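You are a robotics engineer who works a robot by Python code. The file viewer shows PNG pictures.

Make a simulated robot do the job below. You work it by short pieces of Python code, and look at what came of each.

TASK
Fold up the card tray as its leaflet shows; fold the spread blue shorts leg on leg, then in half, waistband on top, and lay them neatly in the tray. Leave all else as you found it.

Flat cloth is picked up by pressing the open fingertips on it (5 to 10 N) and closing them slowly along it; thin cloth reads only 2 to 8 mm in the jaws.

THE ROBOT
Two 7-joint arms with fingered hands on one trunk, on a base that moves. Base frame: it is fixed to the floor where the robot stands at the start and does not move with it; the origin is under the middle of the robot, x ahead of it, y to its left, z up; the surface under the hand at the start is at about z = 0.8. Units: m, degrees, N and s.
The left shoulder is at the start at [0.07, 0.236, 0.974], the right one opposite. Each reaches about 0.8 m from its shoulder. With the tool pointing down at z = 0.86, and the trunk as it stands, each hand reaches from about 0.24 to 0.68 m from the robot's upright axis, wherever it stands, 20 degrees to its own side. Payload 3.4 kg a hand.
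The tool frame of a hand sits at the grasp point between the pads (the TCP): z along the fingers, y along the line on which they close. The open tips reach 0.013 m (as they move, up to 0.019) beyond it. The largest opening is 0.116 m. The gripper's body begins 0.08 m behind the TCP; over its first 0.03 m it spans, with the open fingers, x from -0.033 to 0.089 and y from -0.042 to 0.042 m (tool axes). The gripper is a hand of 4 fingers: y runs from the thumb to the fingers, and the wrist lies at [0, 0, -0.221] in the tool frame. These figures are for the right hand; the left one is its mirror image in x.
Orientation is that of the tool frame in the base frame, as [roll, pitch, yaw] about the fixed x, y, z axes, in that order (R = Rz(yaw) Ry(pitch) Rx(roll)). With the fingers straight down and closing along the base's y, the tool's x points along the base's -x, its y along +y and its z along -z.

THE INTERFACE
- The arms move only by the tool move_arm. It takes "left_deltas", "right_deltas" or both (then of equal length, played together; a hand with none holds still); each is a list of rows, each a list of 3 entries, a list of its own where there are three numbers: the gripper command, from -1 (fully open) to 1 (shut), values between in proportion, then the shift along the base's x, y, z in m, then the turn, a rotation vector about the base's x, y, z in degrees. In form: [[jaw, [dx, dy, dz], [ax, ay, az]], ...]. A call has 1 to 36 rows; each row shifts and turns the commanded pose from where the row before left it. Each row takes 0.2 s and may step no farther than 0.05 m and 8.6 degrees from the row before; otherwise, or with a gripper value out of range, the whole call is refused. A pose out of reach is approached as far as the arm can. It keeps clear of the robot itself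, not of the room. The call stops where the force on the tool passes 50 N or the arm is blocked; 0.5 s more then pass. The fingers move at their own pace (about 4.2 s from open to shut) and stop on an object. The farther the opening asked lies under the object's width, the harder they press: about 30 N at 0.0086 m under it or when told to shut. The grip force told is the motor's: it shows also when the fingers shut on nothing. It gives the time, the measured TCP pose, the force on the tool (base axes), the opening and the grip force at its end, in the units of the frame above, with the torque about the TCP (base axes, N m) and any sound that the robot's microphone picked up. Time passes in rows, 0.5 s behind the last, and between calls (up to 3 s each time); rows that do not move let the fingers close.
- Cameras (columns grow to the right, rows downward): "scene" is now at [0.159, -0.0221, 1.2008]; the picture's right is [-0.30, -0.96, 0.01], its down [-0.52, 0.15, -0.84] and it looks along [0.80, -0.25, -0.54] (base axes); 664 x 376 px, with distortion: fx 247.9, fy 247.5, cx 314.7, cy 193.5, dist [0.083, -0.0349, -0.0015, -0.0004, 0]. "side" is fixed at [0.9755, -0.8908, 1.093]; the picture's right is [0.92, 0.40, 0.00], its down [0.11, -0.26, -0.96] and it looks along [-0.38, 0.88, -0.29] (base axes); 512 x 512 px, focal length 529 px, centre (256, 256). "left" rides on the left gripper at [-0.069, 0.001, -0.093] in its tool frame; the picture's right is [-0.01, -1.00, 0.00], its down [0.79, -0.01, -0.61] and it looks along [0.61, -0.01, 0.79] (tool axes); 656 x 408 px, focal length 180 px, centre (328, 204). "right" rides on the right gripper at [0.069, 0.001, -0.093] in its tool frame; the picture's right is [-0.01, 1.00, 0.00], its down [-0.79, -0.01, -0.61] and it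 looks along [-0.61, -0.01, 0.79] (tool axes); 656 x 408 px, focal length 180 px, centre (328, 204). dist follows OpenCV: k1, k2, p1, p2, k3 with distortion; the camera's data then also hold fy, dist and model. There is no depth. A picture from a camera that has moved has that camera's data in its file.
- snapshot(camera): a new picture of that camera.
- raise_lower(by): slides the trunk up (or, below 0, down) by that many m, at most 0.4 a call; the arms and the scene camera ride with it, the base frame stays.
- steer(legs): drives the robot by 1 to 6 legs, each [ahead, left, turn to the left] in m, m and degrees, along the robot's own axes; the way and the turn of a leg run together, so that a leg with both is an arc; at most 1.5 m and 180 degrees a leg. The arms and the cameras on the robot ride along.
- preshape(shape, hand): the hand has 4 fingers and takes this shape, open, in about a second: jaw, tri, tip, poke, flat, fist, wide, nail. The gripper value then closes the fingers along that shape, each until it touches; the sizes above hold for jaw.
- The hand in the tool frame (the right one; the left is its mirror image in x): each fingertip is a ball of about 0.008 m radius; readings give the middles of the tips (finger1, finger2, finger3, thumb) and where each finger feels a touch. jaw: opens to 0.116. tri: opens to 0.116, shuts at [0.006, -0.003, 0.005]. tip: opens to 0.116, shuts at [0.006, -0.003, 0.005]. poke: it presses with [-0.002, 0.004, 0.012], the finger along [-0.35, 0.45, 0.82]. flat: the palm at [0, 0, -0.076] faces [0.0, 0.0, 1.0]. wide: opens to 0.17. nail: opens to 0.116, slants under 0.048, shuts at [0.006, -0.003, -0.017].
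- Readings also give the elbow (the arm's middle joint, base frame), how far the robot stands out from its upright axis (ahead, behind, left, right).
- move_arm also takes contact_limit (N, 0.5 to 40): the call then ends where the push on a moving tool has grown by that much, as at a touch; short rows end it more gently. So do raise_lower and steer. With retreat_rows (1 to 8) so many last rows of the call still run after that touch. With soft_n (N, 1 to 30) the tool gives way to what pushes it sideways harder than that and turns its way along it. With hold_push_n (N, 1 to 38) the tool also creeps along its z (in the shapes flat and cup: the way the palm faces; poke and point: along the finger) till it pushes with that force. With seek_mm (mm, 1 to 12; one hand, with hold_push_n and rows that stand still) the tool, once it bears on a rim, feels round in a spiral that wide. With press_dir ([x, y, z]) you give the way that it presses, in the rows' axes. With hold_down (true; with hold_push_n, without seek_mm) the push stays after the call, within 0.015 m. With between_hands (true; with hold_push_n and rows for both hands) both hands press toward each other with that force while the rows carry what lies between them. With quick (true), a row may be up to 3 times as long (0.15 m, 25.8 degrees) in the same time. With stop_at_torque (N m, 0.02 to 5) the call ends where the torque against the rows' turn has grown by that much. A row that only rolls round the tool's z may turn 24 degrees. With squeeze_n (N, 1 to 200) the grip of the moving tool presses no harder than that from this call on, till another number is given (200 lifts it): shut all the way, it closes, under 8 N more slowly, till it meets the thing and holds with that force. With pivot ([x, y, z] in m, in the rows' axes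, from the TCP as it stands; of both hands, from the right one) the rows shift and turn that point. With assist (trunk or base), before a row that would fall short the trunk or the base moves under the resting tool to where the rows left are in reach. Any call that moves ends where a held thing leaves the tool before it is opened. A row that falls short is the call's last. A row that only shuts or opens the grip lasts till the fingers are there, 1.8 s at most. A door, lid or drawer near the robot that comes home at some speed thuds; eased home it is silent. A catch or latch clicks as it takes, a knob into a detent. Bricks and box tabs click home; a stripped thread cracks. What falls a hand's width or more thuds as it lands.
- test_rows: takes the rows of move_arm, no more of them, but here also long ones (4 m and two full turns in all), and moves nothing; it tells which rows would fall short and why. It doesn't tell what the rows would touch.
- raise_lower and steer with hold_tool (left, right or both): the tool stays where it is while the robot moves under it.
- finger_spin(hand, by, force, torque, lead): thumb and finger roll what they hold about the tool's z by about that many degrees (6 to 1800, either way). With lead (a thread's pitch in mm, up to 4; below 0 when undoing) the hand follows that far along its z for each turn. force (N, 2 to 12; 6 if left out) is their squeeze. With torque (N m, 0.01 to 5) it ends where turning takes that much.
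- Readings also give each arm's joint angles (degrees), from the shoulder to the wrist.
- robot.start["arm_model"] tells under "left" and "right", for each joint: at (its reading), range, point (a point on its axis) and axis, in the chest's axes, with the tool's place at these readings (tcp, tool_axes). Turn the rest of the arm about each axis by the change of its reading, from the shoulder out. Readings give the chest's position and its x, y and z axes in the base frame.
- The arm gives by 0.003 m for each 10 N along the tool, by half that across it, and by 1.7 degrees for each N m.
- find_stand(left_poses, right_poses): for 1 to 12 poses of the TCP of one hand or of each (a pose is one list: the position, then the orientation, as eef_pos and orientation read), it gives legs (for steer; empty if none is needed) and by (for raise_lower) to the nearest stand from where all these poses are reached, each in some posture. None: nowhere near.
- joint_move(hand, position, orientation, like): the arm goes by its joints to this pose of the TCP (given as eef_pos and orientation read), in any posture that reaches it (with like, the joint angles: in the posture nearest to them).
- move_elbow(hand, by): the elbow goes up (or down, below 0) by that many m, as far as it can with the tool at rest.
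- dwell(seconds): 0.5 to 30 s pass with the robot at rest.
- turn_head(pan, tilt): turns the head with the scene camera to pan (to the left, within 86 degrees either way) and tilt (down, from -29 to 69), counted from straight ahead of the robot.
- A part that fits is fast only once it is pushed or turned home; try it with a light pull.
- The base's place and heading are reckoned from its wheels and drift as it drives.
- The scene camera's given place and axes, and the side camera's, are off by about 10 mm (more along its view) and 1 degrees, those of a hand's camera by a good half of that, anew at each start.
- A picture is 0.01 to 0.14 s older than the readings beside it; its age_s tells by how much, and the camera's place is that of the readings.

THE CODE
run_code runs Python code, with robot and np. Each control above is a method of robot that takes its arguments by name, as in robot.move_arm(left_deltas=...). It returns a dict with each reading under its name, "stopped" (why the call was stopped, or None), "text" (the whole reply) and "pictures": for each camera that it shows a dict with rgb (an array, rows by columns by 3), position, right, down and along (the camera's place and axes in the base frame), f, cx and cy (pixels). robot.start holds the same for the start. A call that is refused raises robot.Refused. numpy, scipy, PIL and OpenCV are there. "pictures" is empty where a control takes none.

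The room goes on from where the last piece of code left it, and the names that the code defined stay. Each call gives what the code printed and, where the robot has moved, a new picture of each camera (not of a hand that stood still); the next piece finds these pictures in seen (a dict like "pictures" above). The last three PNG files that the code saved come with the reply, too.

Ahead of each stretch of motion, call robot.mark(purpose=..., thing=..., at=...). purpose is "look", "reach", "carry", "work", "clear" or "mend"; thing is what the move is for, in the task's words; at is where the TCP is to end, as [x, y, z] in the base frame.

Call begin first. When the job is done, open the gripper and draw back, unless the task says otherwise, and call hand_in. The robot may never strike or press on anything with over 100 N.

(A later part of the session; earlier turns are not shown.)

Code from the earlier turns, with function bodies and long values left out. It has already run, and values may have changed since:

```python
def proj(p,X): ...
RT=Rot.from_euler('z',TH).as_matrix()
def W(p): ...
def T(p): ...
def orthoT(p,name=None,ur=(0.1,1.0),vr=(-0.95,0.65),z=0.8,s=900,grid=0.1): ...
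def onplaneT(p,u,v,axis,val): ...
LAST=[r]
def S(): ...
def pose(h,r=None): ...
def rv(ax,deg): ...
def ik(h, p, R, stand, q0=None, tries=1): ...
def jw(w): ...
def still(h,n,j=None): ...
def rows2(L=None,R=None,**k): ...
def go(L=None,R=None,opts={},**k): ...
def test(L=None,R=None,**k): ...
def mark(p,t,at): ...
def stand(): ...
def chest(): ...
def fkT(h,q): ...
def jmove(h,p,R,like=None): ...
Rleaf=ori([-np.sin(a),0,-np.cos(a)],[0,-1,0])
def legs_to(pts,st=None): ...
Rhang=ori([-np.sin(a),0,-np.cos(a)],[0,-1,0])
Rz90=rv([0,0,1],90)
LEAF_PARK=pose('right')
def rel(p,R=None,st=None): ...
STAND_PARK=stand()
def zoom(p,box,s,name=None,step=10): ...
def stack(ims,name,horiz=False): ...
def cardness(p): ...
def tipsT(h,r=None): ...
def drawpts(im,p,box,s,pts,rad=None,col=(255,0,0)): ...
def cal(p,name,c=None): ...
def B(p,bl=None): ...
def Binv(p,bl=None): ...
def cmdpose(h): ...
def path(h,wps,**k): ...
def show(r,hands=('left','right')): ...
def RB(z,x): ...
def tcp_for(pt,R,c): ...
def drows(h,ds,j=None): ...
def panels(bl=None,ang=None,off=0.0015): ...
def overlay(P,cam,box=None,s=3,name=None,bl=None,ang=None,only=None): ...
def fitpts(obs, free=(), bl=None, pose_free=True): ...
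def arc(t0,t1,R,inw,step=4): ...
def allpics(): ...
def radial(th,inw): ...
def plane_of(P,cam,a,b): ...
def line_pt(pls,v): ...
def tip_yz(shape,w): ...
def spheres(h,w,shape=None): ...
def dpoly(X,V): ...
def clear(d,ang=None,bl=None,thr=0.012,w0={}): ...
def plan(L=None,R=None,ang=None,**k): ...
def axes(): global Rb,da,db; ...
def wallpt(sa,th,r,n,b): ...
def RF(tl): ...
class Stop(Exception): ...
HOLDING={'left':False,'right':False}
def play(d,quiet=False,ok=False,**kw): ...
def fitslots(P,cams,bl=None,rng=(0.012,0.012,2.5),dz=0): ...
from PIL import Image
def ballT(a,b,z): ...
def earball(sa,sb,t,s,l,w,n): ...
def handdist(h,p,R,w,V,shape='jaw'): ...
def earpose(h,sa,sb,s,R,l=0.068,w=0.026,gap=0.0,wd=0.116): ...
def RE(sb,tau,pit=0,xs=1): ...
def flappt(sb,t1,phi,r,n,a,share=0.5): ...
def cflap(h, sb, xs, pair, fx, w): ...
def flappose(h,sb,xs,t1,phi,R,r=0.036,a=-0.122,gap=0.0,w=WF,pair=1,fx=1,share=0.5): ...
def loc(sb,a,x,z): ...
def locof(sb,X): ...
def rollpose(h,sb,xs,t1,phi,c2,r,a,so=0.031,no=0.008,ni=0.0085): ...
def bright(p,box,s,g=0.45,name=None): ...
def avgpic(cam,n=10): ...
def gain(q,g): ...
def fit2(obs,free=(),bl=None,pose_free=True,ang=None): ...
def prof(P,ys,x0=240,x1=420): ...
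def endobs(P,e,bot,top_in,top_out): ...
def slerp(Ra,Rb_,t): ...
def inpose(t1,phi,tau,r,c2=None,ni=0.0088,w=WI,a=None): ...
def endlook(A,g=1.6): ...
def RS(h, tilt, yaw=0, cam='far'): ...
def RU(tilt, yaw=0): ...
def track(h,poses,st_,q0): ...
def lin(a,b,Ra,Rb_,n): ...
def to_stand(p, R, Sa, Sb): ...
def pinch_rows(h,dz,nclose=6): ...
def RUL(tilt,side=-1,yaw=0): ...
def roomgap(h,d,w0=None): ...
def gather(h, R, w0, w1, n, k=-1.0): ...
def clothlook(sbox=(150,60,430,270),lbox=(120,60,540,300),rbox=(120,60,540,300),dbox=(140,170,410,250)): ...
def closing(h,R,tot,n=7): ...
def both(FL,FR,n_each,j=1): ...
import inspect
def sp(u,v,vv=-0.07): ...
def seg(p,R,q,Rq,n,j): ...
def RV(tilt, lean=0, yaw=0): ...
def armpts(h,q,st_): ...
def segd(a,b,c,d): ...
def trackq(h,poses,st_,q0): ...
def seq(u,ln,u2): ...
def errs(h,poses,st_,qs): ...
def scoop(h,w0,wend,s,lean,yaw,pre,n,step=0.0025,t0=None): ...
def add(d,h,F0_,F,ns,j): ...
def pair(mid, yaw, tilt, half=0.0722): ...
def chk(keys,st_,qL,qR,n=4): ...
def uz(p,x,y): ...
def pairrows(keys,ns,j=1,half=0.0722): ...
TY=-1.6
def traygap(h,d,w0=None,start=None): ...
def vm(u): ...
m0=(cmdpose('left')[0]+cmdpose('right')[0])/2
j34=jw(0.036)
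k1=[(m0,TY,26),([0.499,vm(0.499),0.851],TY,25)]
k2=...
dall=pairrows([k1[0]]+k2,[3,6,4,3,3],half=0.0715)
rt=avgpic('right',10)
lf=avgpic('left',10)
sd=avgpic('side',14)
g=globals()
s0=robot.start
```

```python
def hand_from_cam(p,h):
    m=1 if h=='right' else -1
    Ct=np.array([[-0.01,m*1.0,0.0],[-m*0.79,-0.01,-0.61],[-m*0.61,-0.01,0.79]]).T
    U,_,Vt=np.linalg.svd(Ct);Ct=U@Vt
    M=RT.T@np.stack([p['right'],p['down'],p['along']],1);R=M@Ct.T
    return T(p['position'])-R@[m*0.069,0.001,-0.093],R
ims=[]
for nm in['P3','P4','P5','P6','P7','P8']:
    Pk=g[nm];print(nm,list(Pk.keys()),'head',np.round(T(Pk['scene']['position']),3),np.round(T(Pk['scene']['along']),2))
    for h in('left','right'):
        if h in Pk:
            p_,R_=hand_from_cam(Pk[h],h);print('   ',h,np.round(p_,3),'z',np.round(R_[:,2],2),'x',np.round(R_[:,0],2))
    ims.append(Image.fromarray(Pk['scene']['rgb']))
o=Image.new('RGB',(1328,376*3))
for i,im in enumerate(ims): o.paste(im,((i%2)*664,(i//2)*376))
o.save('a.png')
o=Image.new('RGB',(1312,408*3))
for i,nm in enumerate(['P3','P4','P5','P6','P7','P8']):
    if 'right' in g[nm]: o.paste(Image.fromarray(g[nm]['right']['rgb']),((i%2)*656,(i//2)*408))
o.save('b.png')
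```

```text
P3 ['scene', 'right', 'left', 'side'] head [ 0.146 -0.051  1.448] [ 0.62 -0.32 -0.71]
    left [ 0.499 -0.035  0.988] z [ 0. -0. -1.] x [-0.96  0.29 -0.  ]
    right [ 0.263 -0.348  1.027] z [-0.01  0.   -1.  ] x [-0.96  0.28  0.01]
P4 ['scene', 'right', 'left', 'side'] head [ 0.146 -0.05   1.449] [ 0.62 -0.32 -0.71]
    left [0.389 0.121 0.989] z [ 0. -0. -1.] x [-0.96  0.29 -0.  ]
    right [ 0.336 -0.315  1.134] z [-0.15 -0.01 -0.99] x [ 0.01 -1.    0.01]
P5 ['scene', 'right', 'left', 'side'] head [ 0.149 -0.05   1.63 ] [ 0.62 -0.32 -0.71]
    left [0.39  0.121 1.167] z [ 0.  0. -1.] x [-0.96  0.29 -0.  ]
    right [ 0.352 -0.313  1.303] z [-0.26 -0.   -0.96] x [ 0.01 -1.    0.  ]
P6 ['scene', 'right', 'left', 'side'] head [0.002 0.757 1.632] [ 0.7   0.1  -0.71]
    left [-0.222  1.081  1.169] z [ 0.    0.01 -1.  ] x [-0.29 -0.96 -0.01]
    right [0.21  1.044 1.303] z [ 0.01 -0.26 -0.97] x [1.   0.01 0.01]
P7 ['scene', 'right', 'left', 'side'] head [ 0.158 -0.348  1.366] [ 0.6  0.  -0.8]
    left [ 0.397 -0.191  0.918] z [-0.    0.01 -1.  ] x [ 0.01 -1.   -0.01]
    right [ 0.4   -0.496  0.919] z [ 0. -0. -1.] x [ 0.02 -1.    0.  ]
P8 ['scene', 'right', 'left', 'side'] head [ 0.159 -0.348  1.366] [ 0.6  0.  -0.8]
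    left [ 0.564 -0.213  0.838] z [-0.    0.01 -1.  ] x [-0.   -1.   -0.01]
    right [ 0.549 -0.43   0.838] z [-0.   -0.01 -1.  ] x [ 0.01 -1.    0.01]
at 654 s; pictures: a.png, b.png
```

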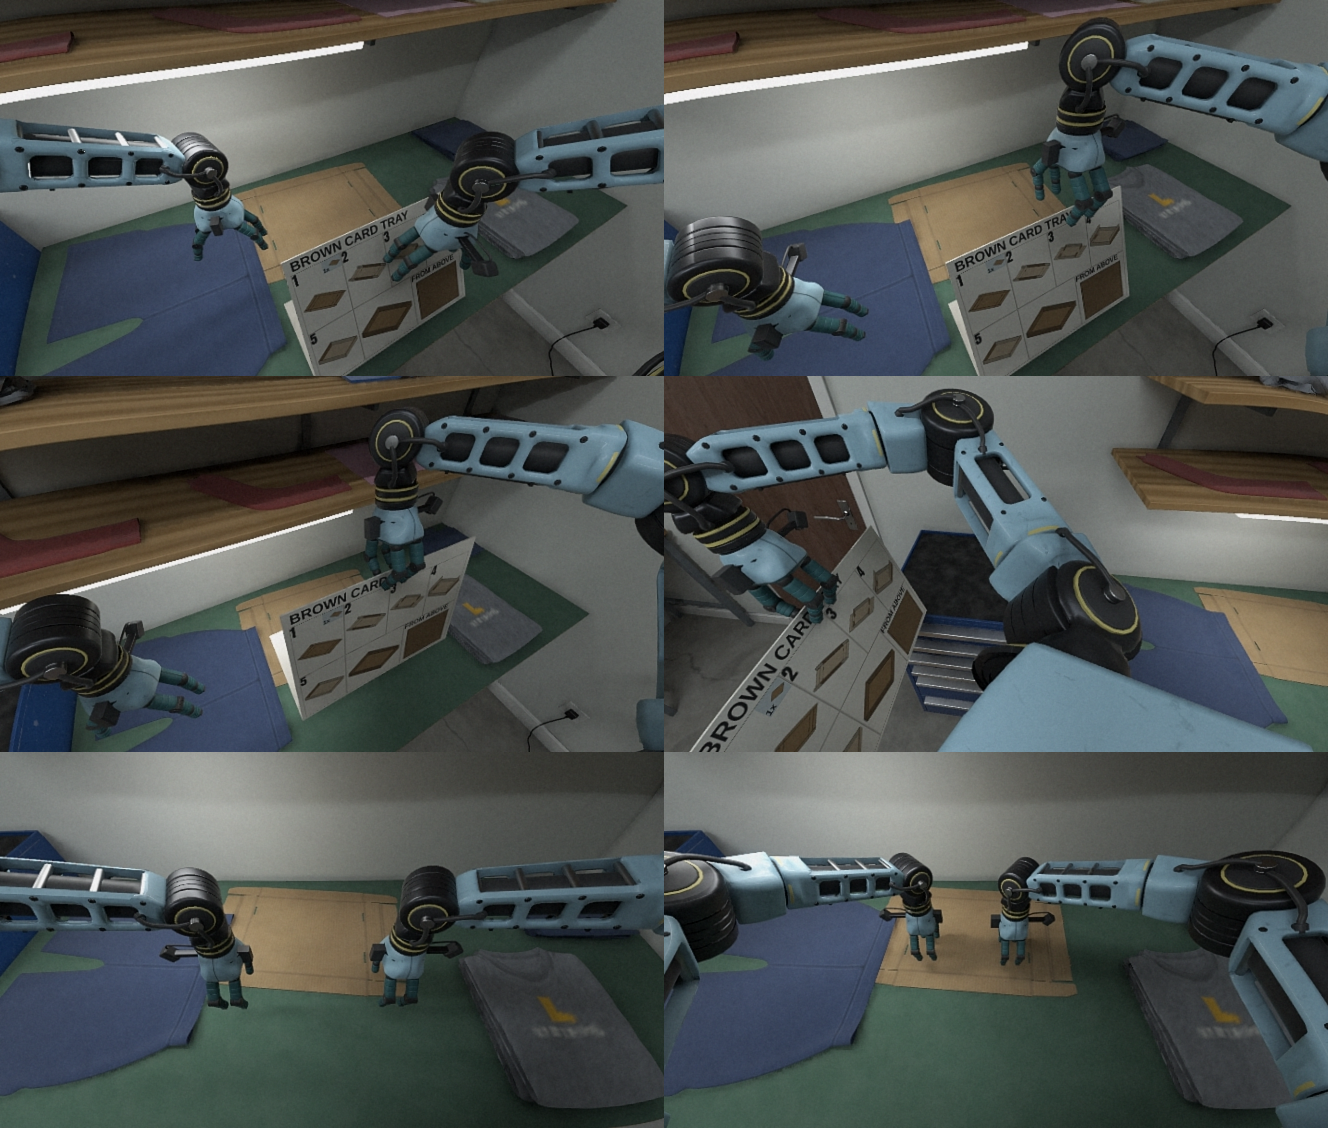

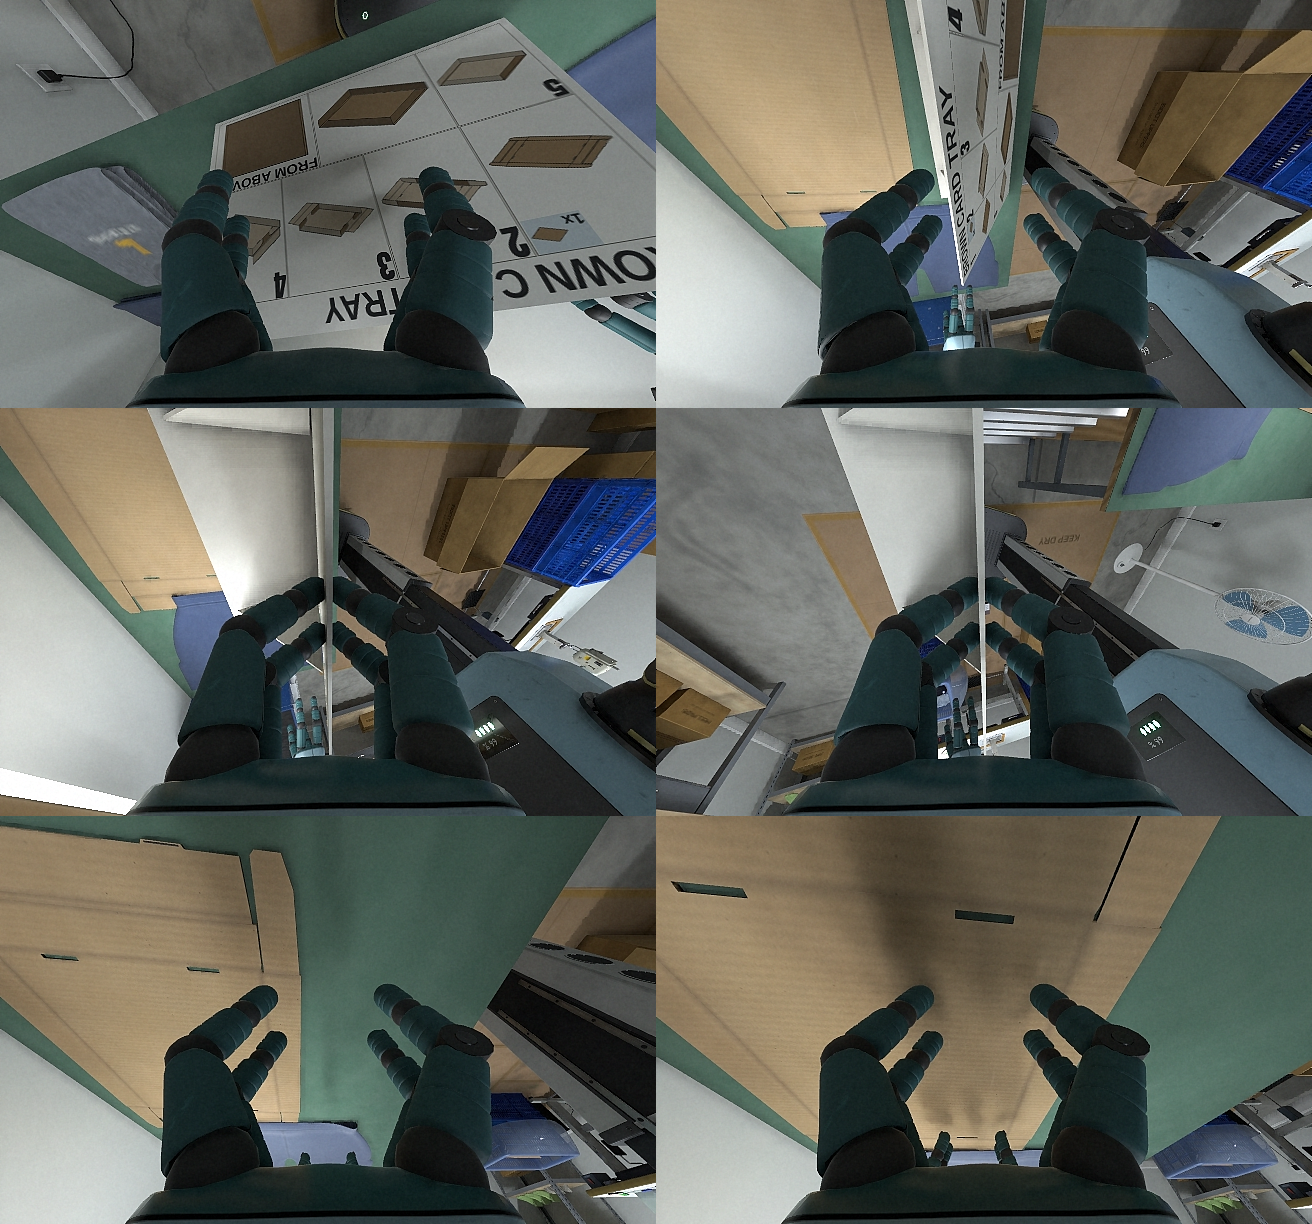

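```python
st_=stand();S0=(0,0,-17);dzc=1.428-st_[3]
tR=to_stand([0.352,-0.313,1.303-dzc],Rhang,S0,st_)
tL=(np.array([st_[0],st_[1],0])+rv([0,0,1],st_[2])@[0.36,0.22,1.21-dzc],RU(0,st_[2]))
print(tR[0],np.round(tR[1][:,2],2),tL[0])
j45=jw(0.05)
d=rows2(L=[(tL[0],tL[1],-1)],R=[(tR[0],tR[1],j45)],vmax=0.03,wmax=5)
print(robot.test_rows(**d)['text'].split('\n')[0],traygap('left',d),traygap('right',d))
a=trackq('right',lin(cmdpose('right')[0],tR[0],cmdpose('right')[1],tR[1],5),st_,S()['right_joint angles']);print(a[:2],np.round(a[2][-1]),np.round(armpts('right',a[2][-1],st_)[[3,5]],2))
SP=(STAND_PARK[0],STAND_PARK[1],73.3,1.428)
pP0,RP0=to_stand([0.352,-0.313,1.303],Rhang,S0,SP);Rpk=LEAF_PARK[1];ppk=LEAF_PARK[0]
b=trackq('right',lin(pP0,ppk-0.1*Rpk[:,2],RP0,Rpk,8)+[(ppk,Rpk)],SP,a[2][-1]);print(b[:2],np.round(b[2][-1]),np.round(armpts('right',b[2][-1],SP)[[3,5]],2))
```

```text
[ 0.3893 -0.6061  1.0537] [-0.25 -0.07 -0.97] [ 0.3248 -0.1891  0.9607]
every row is in reach (array([0.095, 0.149, 0.139]), array([0, 0, 0])) (array([0.098, 0.056, 0.143]), array([0, 8, 0]))
(np.float64(0.0011846013715921453), np.float64(7.275299378916145)) [105.  44. -94.  98. -69. 108.  39.] [[ 0.24 -0.81  1.23]
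 [ 0.44 -0.59  1.27]]
(np.float64(8.527435195560649), np.float64(3.6161037666308715)) [ 107.   57. -133.   42.  -80.  102.  -38.] [[0.4  0.79 1.46]
 [0.6  1.01 1.41]]
at 654 s; pictures: scene, side
```

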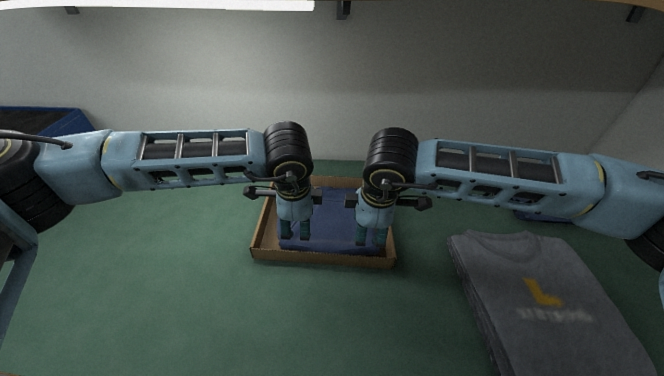

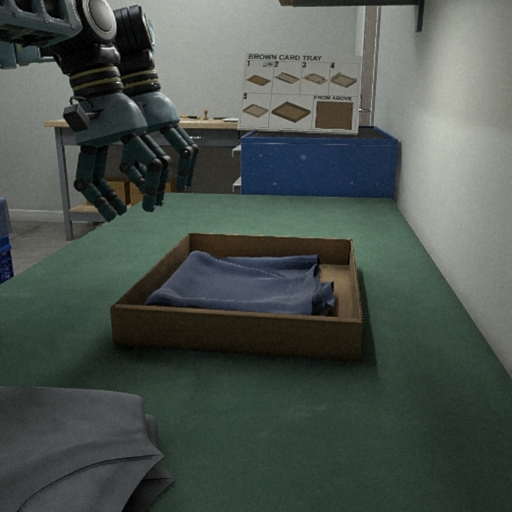

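```python
SP=(-0.075,0.70,73.3,1.428)
pP0,RP0=to_stand([0.352,-0.313,1.303],Rhang,S0,SP)
mark('reach','leaflet (to put it back)',pP0)
r=play(d,quiet=True)
P118=allpics();sc=avgpic('scene',10)
zoom(gain(sc,2.0),(235,155,415,280),6.5,'b.png',step=20)
r=robot.raise_lower(by=float(1.428-stand()[3]));LAST[0]=r;print(r['stopped'],stand())
assert not r['stopped']
r=robot.steer(legs=legs_to([(-0.17,0.14,8),(-0.18,0.44,40),SP[:3]]));show(r);print(stand())
P119=allpics()
```

```text
None (np.float64(-0.03712099165871969), np.float64(-0.4059865539377792), np.float64(-0.5), 1.4271)
t 667.5 stopped: None
  left p [-0.1954  1.1052  1.2099] B [-0.8092  1.4833] z [-0. -0. -1.] x [ 0.96 -0.29  0.  ] F [ 0.3  0.1 -0.2] w 0.1159 g 0.1 q [96, 68, -95, 132, -88, 89, 63] el [-0.49  1.02  1.43]
  right p [0.2233 1.0543 1.3034] B [-0.3895  1.4416] z [ 0.   -0.26 -0.97] x [1.   0.01 0.  ] F [0.2 0.4 0.6] w 0.05 g 0.0 q [105, 44, -93, 98, -69, 108, 39] el [0.38 0.85 1.48]
(np.float64(-0.08121818190898805), np.float64(0.6964787052935636), np.float64(73.7), 1.4272)
at 668 s; pictures: scene, right, left, side, b.png
```

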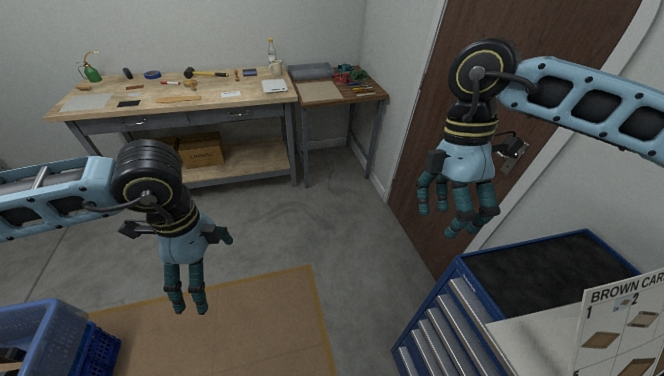

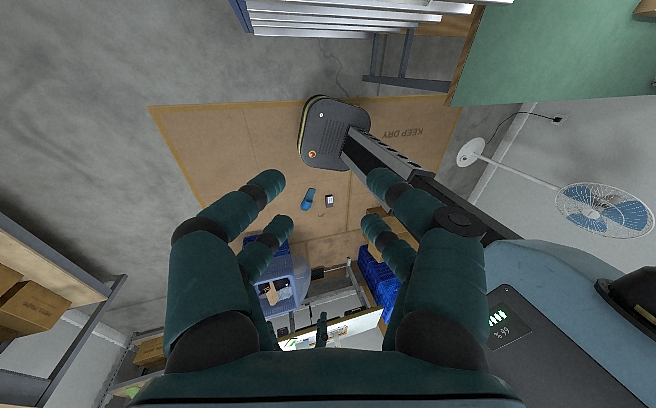

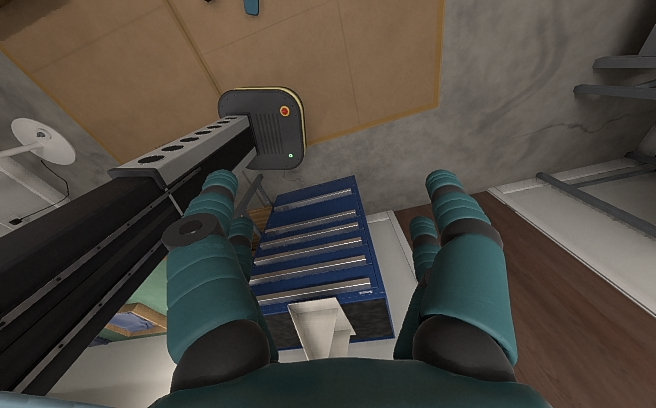

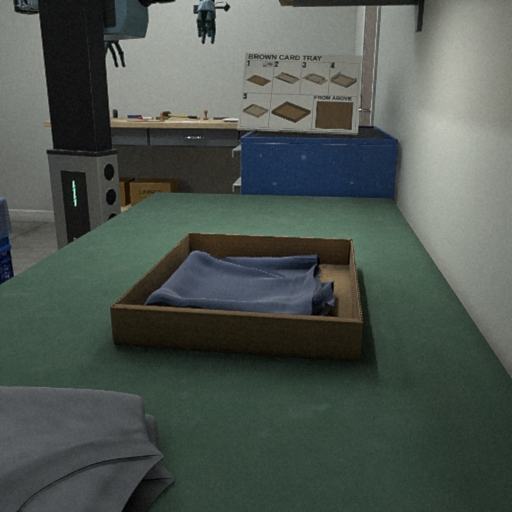

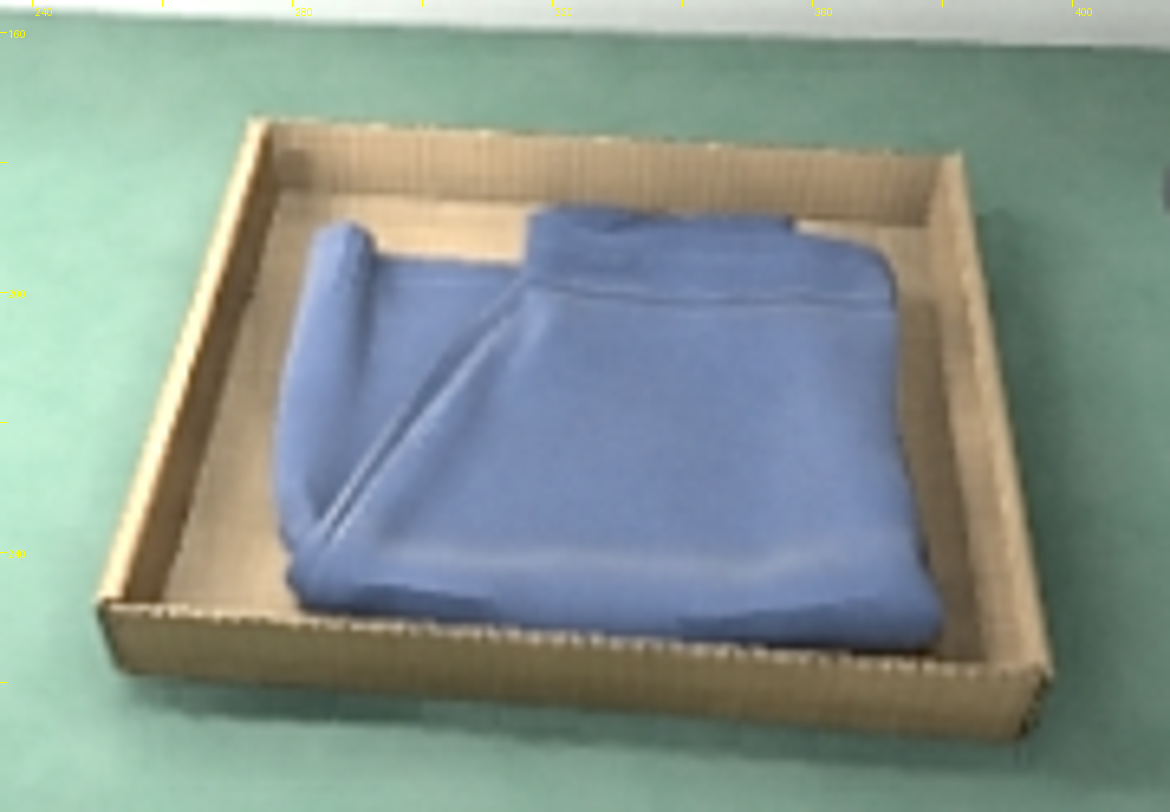

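```python
sc=avgpic('scene',6)
topc=ppk-0.0222*Rpk[:,2]
print('top centre',topc,'pred left corner px',proj(sc,W(topc+[-0.21,0,0])),'seen',onplaneT(sc,585.5,289,2,topc[2]),onplaneT(sc,663,271,2,topc[2]))
zoom(sc,(540,250,664,376),7,'b.png',step=10)
pre=ppk-0.065*Rpk[:,2]
d=rows2(R=[([0.42,0.97,1.315],slerp(cmdpose('right')[1],Rpk,0.4),j45),([0.56,0.942,1.295],Rpk,j45),(pre+[0,0,0.003],Rpk,j45)],vmax=0.035,wmax=5,blend=1)
print(pre,robot.test_rows(**d)['text'].split('\n')[0])
```

```text
top centre [0.5998 0.9149 1.235 ] pred left corner px [583.0682 295.4866] seen [0.4033 0.9225 1.235 ] [0.565  0.9135 1.235 ]
[0.6001 0.9352 1.2727] every row is in reach
at 668 s; pictures: scene, side, b.png
```

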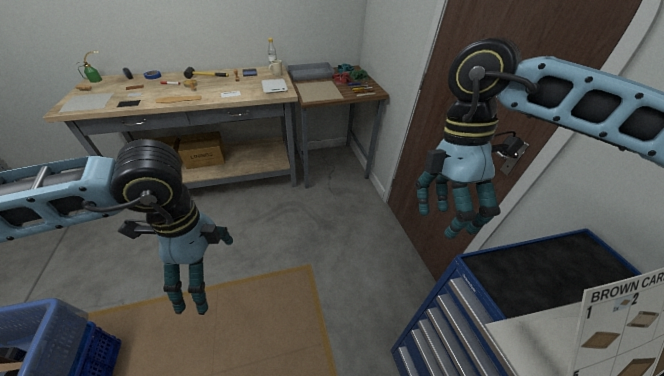

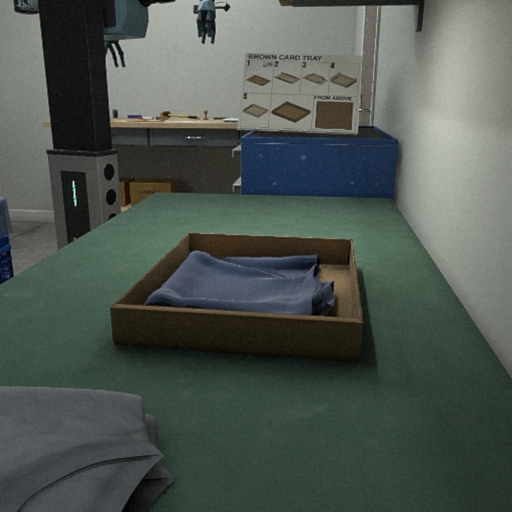

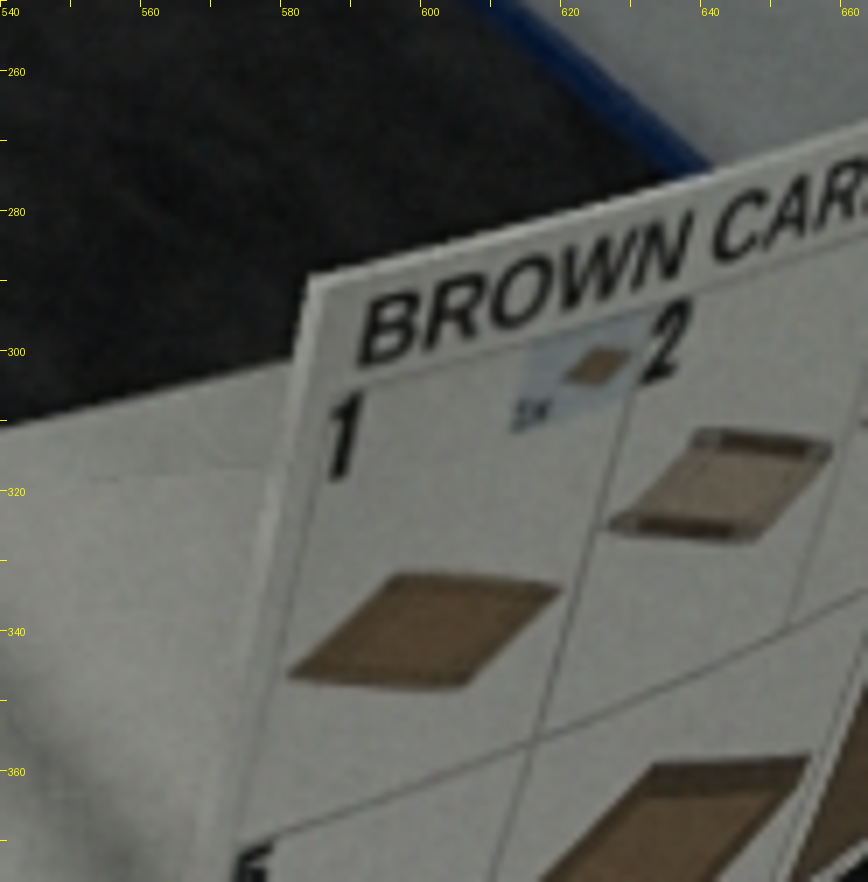

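```python
mark('reach','leaflet (to put it back)',ppk)
r=play(d)
rt=avgpic('right',6);sd=avgpic('side',8);sc=avgpic('scene',6)
zoom(gain(rt,1.3),(220,0,440,360),2.8,'b.png',step=10)
zoom(gain(sd,1.3),(225,0,375,145),6,'c.png',step=10)
```

```text
t 671.6 stopped: None
  right p [0.6009 0.9361 1.2754] B [-0.0094  1.3319] z [-0.01 -0.47 -0.88] x [ 1.   -0.01 -0.01] F [0.3 1.  0.6] w 0.05 g 0.1 q [114, 56, -128, 45, -84, 110, -35] el [0.41 0.8  1.48]
at 672 s; pictures: scene, right, side, b.png, c.png
```

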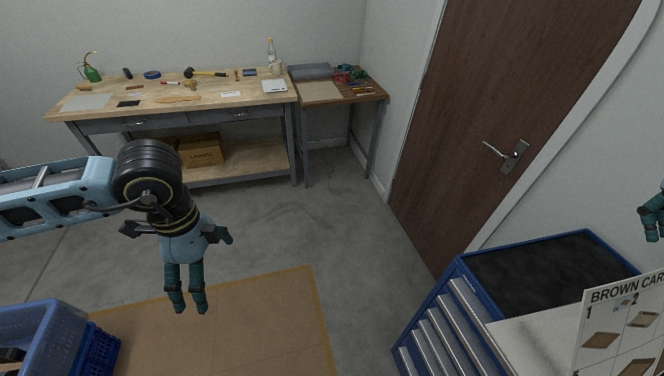

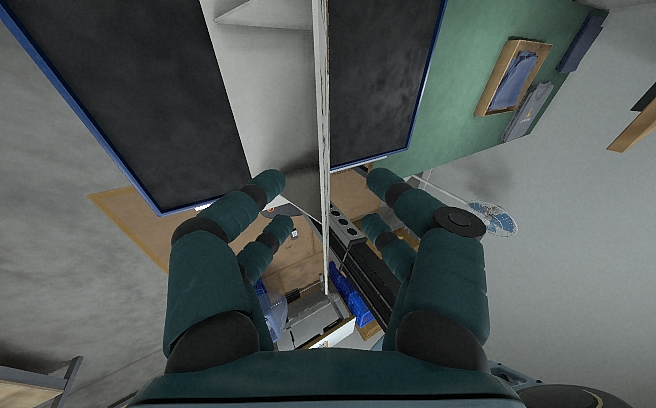

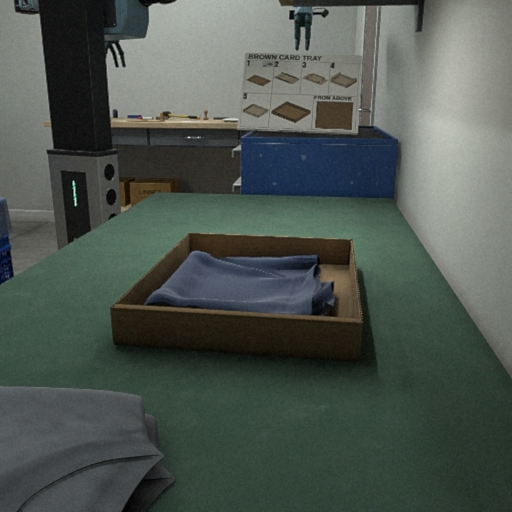

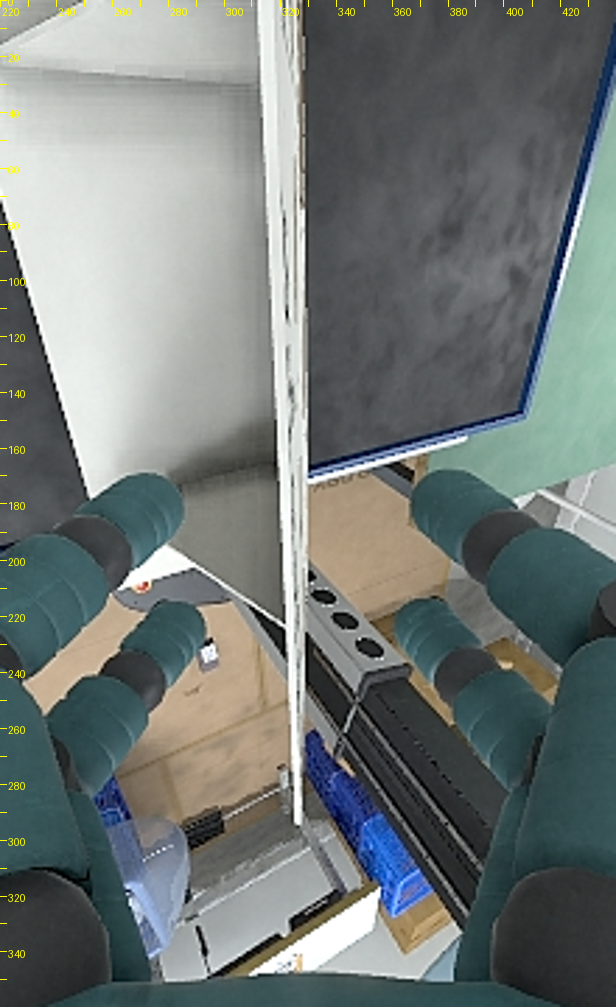

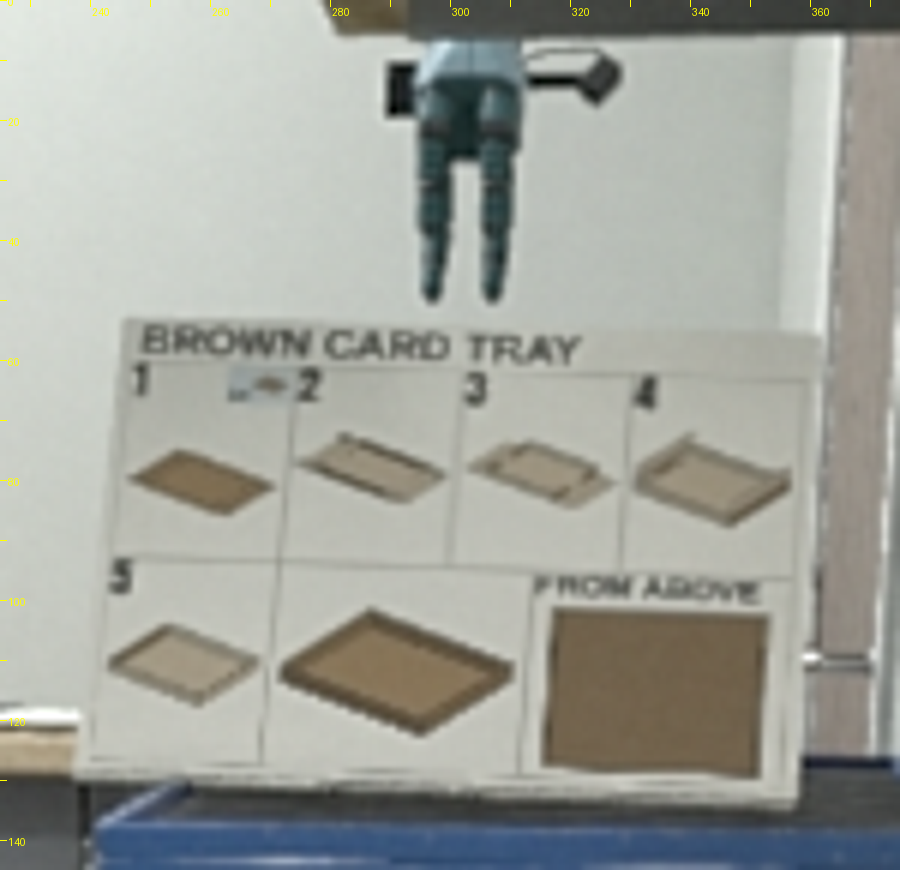

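```python
E=np.array([onplaneT(rt,x,y,2,1.235) for x,y in[(314.3,10),(317,90),(320,170),(323,230),(326.3,293)]]);print(np.round(E,4))
pf=np.polyfit(E[:,0],E[:,1],1);print('yaw',np.degrees(np.arctan(pf[0])),'v at 0.605',np.polyval(pf,0.605))
dy=np.degrees(np.arctan(pf[0]))
Rg=rv([0,0,1],dy)@Rz90@Rleaf
pg=np.array([0.605,np.polyval(pf,0.605),1.235])+0.0222*Rg[:,2];print(pg,ppk)
assert np.linalg.norm(pg-ppk)<0.015 and abs(dy)<3
j3=jw(0.03)
d=rows2(R=[(pg-0.04*Rg[:,2],Rg,j3),(pg,Rg,j3)],vmax=0.015,wmax=3)
print(robot.test_rows(**d)['text'].split('\n')[0])
r=play(d,quiet=True)
rt=avgpic('right',3);zoom(gain(rt,1.2),(240,60,420,300),3,'b.png',step=10);print(pose('right')[0],T(S()['right_wrist_force']),S()['right_grip_width'])
```

```text
[[0.6988 0.9193 1.235 ]
 [0.6637 0.9197 1.235 ]
 [0.6077 0.9201 1.235 ]
 [0.537  0.9197 1.235 ]
 [0.3983 0.9186 1.235 ]]
yaw 0.18515548983550992 v at 0.605 0.919557903904154
[0.605  0.9091 1.2154] [0.5996 0.9044 1.2155]
every row is in reach
[0.6048 0.9088 1.2152] [0.5927 1.5965 1.    ] 0.0296
at 673 s; pictures: scene, right, side, b.png
```

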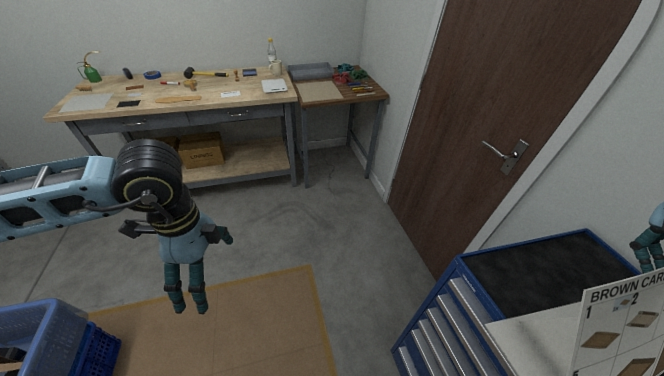

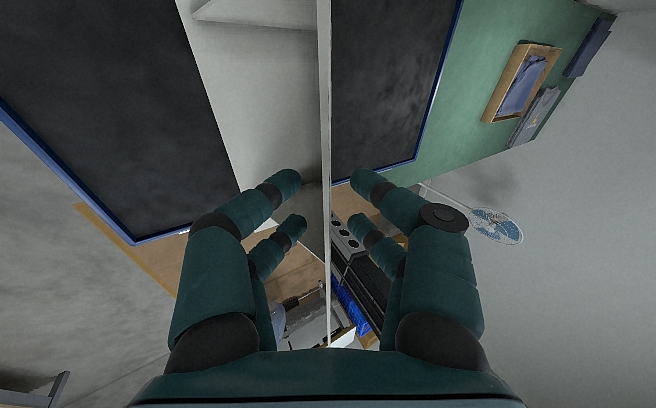

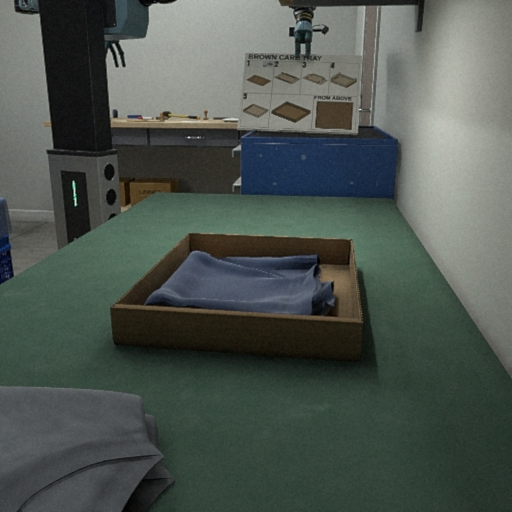

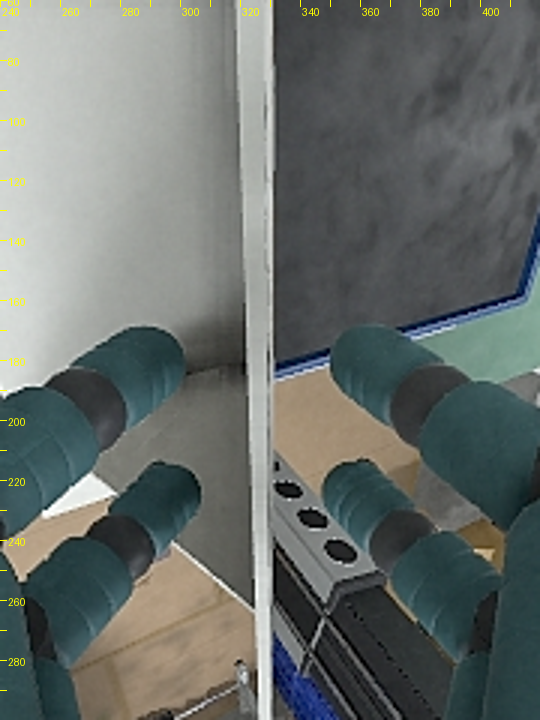

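```python
mark('work','leaflet (grip)',pg)
r=play({'right_deltas':still('right',7,1)},squeeze_n=18);HOLDING['right']=True
print(r['right_grip_width'],r['right_grasp_force'])
assert r['right_grasp_force']>12
pg,Rg=cmdpose('right')
ex=rv([0,0,1],dy)@np.array([1.,0,0]);edge=pg+rv([0,0,1],dy)@np.array([0,-0.139,-0.249])
def rock(a): Q=rv(ex,a);return edge+Q@(pg-edge),Q@Rg
print(np.round(rock(13)[0],4),np.round(rock(13)[1][:,2],2))
pH_,RH_=rock(13)
d={};add(d,'right',(pg,Rg),[(rock(4.5)[0]+[0,0,0.001],rock(4.5)[1]),(rock(9)[0]+[0,0,0.002],rock(9)[1]),(pH_+[0,0,0.004],RH_),([pH_[0],pH_[1],1.303],RH_)],[2,2,2,4],1)
print(robot.test_rows(**d)['text'].split('\n')[0])
mark('carry','leaflet (back to its place)',[0.352,-0.313,1.05])
r=play(d)
sd=avgpic('side',6);zoom(gain(sd,1.3),(215,0,385,150),6,'c.png',step=10)
```

```text
t 676.2 stopped: None
  right p [0.605  0.9088 1.2151] B [-0.0046  1.3047] z [ 0.   -0.47 -0.88] x [1. 0. 0.] F [0.7 2.  0.7] w 0.0 g 18.1 q [111, 64, -129, 55, -85, 104, -31] el [0.43 0.77 1.46]
   left_mean force : [0.52, 0.38, 0.25]
   right_mean force : [0.15, 1.88, 0.9]
   right_touch : [[0.02, 0.0029, 0.0036], [-0.0192, 0.0027, 0.0056], [-0.0186, -0.0004, 0.0036], [0.0181, 0.0003, 0.0042]]
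0.0 18.1
[0.6051 0.8486 1.2399] [ 0.   -0.26 -0.97]
every row is in reach
t 679.0 stopped: None
  right p [0.6056 0.8491 1.3032] B [-0.0027  1.245 ] z [ 0.   -0.26 -0.96] x [1.   0.01 0.  ] F [ 0.6  0.9 -2.1] w 0.0 g 18.2 q [154, 85, -143, 75, -97, 115, -32] el [0.43 0.66 1.45]
   right_touch : [[0.0191, 0.003, 0.0042], [-0.0192, 0.0021, 0.0045], [-0.0191, -0.0008, 0.0047], [0.0184, 0.0001, 0.0038]]
at 679 s; pictures: scene, right, side, c.png
```

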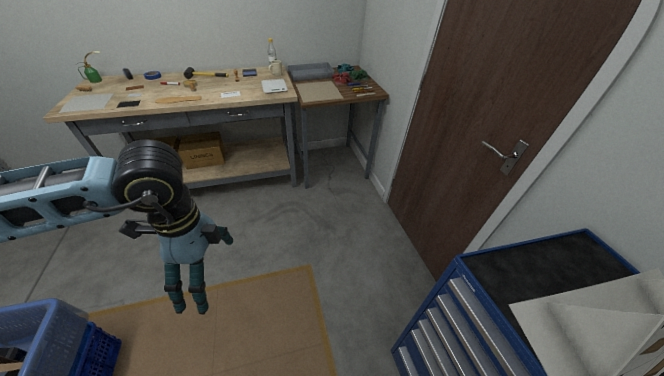

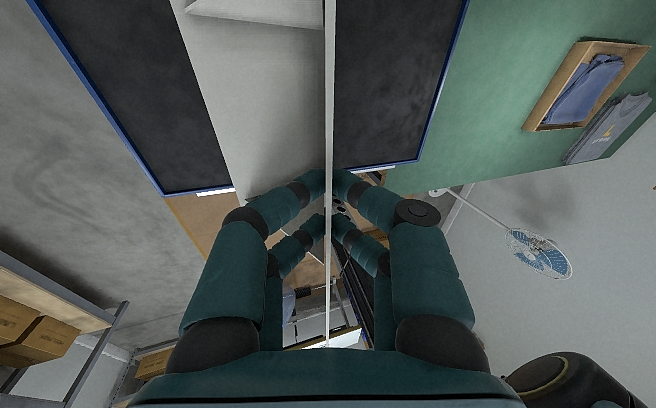

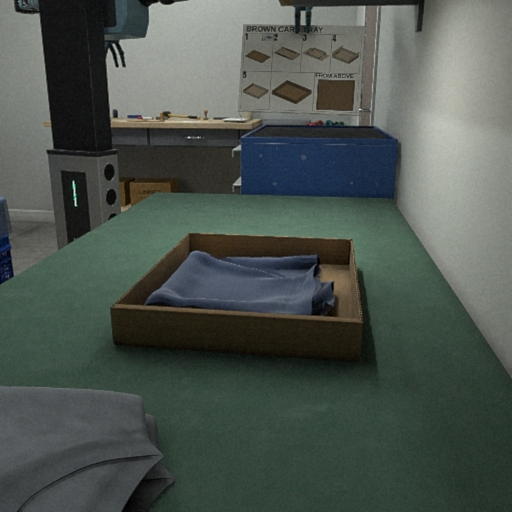

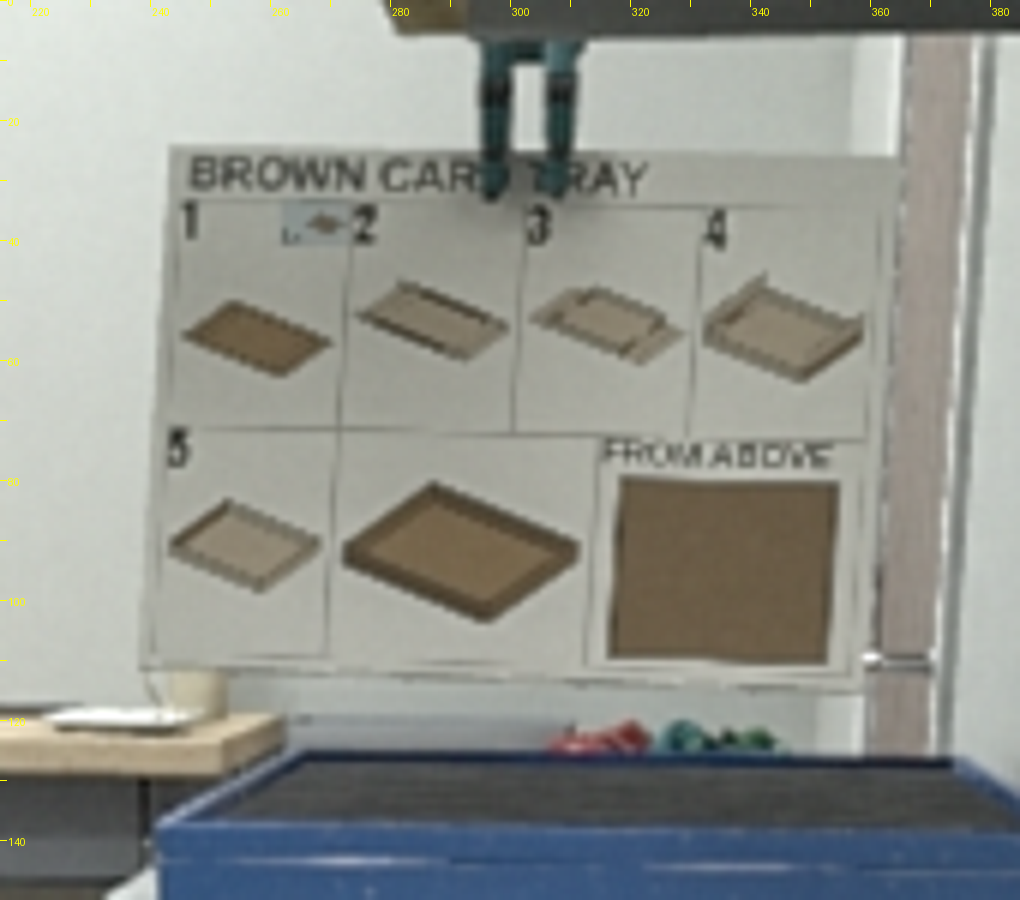

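```python
st_=stand()
pP0,RP0=to_stand([0.352,-0.313,1.303],Rhang,S0,st_)
d=rows2(R=[([0.47,0.96,1.303],None,1),(pP0,RP0,1)],vmax=0.03,wmax=4,blend=2)
t_=robot.test_rows(**d)['text'].split('\n')[0];print(pP0,t_)
assert 'every row' in t_
r=play(d)
```

```text
[0.2275 1.0523 1.303 ] every row is in reach
t 683.5 stopped: None
  right p [0.2274 1.053  1.3027] B [-0.3854  1.4405] z [ 0.   -0.26 -0.97] x [1.   0.01 0.  ] F [ 0.   0.4 -2.2] w 0.0 g 17.5 q [123, 42, -117, 98, -58, 96, 33] el [0.37 0.84 1.54]
   right_touch : [[0.019, 0.0029, 0.004], [-0.0193, 0.0018, 0.0048], [-0.019, -0.001, 0.0038], [0.0183, 0.0001, 0.0049]]
at 684 s; pictures: scene, right, side
```

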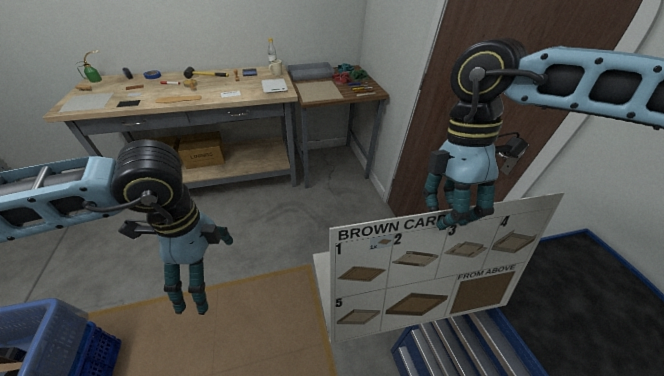

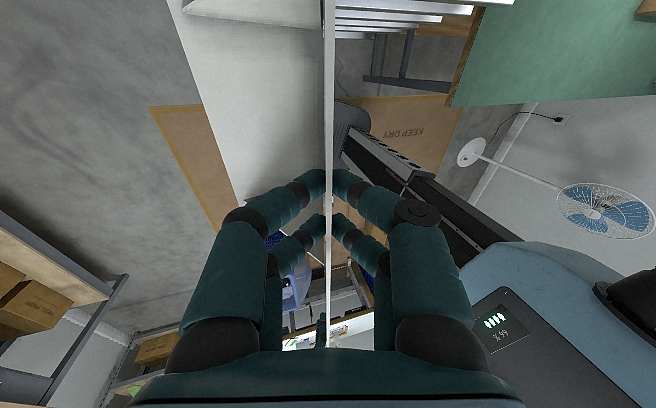

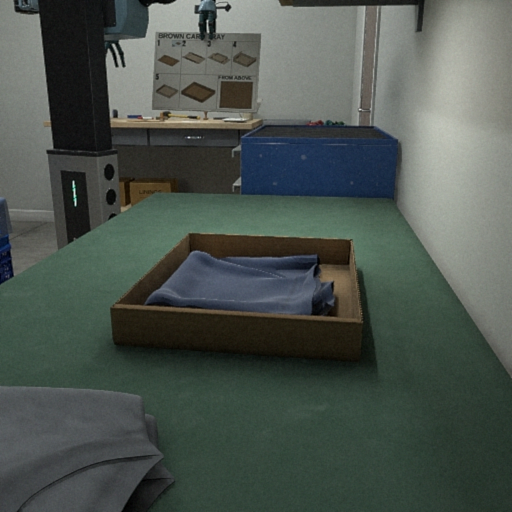

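```python
r=robot.steer(legs=legs_to([(-0.18,0.44,40),(-0.17,0.16,8),(-0.062,0.0,-17)]));show(r);print(stand())
P120=allpics()
sc=avgpic('scene',6);sd=avgpic('side',6);rt=avgpic('right',4)
stack([orthoT(gain(sc,1.6),None,(0.1,0.8),(-0.75,0.0),z=0.85,s=900,grid=0.05),orthoT(gain(rt,1.3),None,(0.1,0.8),(-0.75,0.0),z=0.85,s=900,grid=0.05)],'a.png',True)
```

```text
t 689.3 stopped: None
  left p [0.3381 0.0925 1.2097] B [-0.2535  0.4826] z [-0. -0. -1.] x [-0.32 -0.95  0.  ] F [ 0.2 -0.5 -0.3] w 0.1159 g 0.0 q [96, 68, -95, 132, -88, 89, 63] el [0.26 0.39 1.43]
  right p [ 0.2709 -0.328   1.3035] B [-0.3113  0.0607] z [-0.26  0.01 -0.97] x [-0.02 -1.    0.  ] F [ 1.   0.1 -1.8] w 0.0 g 18.4 q [123, 42, -117, 98, -58, 96, 33] el [ 0.05 -0.47  1.54]
   right_touch : [[0.0181, 0.0034, 0.0039], [-0.0187, 0.0018, 0.0039], [-0.0191, -0.0012, 0.0044], [0.0187, -0.0013, 0.0042]]
(np.float64(-0.07018115149742545), np.float64(-0.005522316044507058), np.float64(-18.0), 1.4276)
at 689 s; pictures: scene, right, left, side, a.png
```

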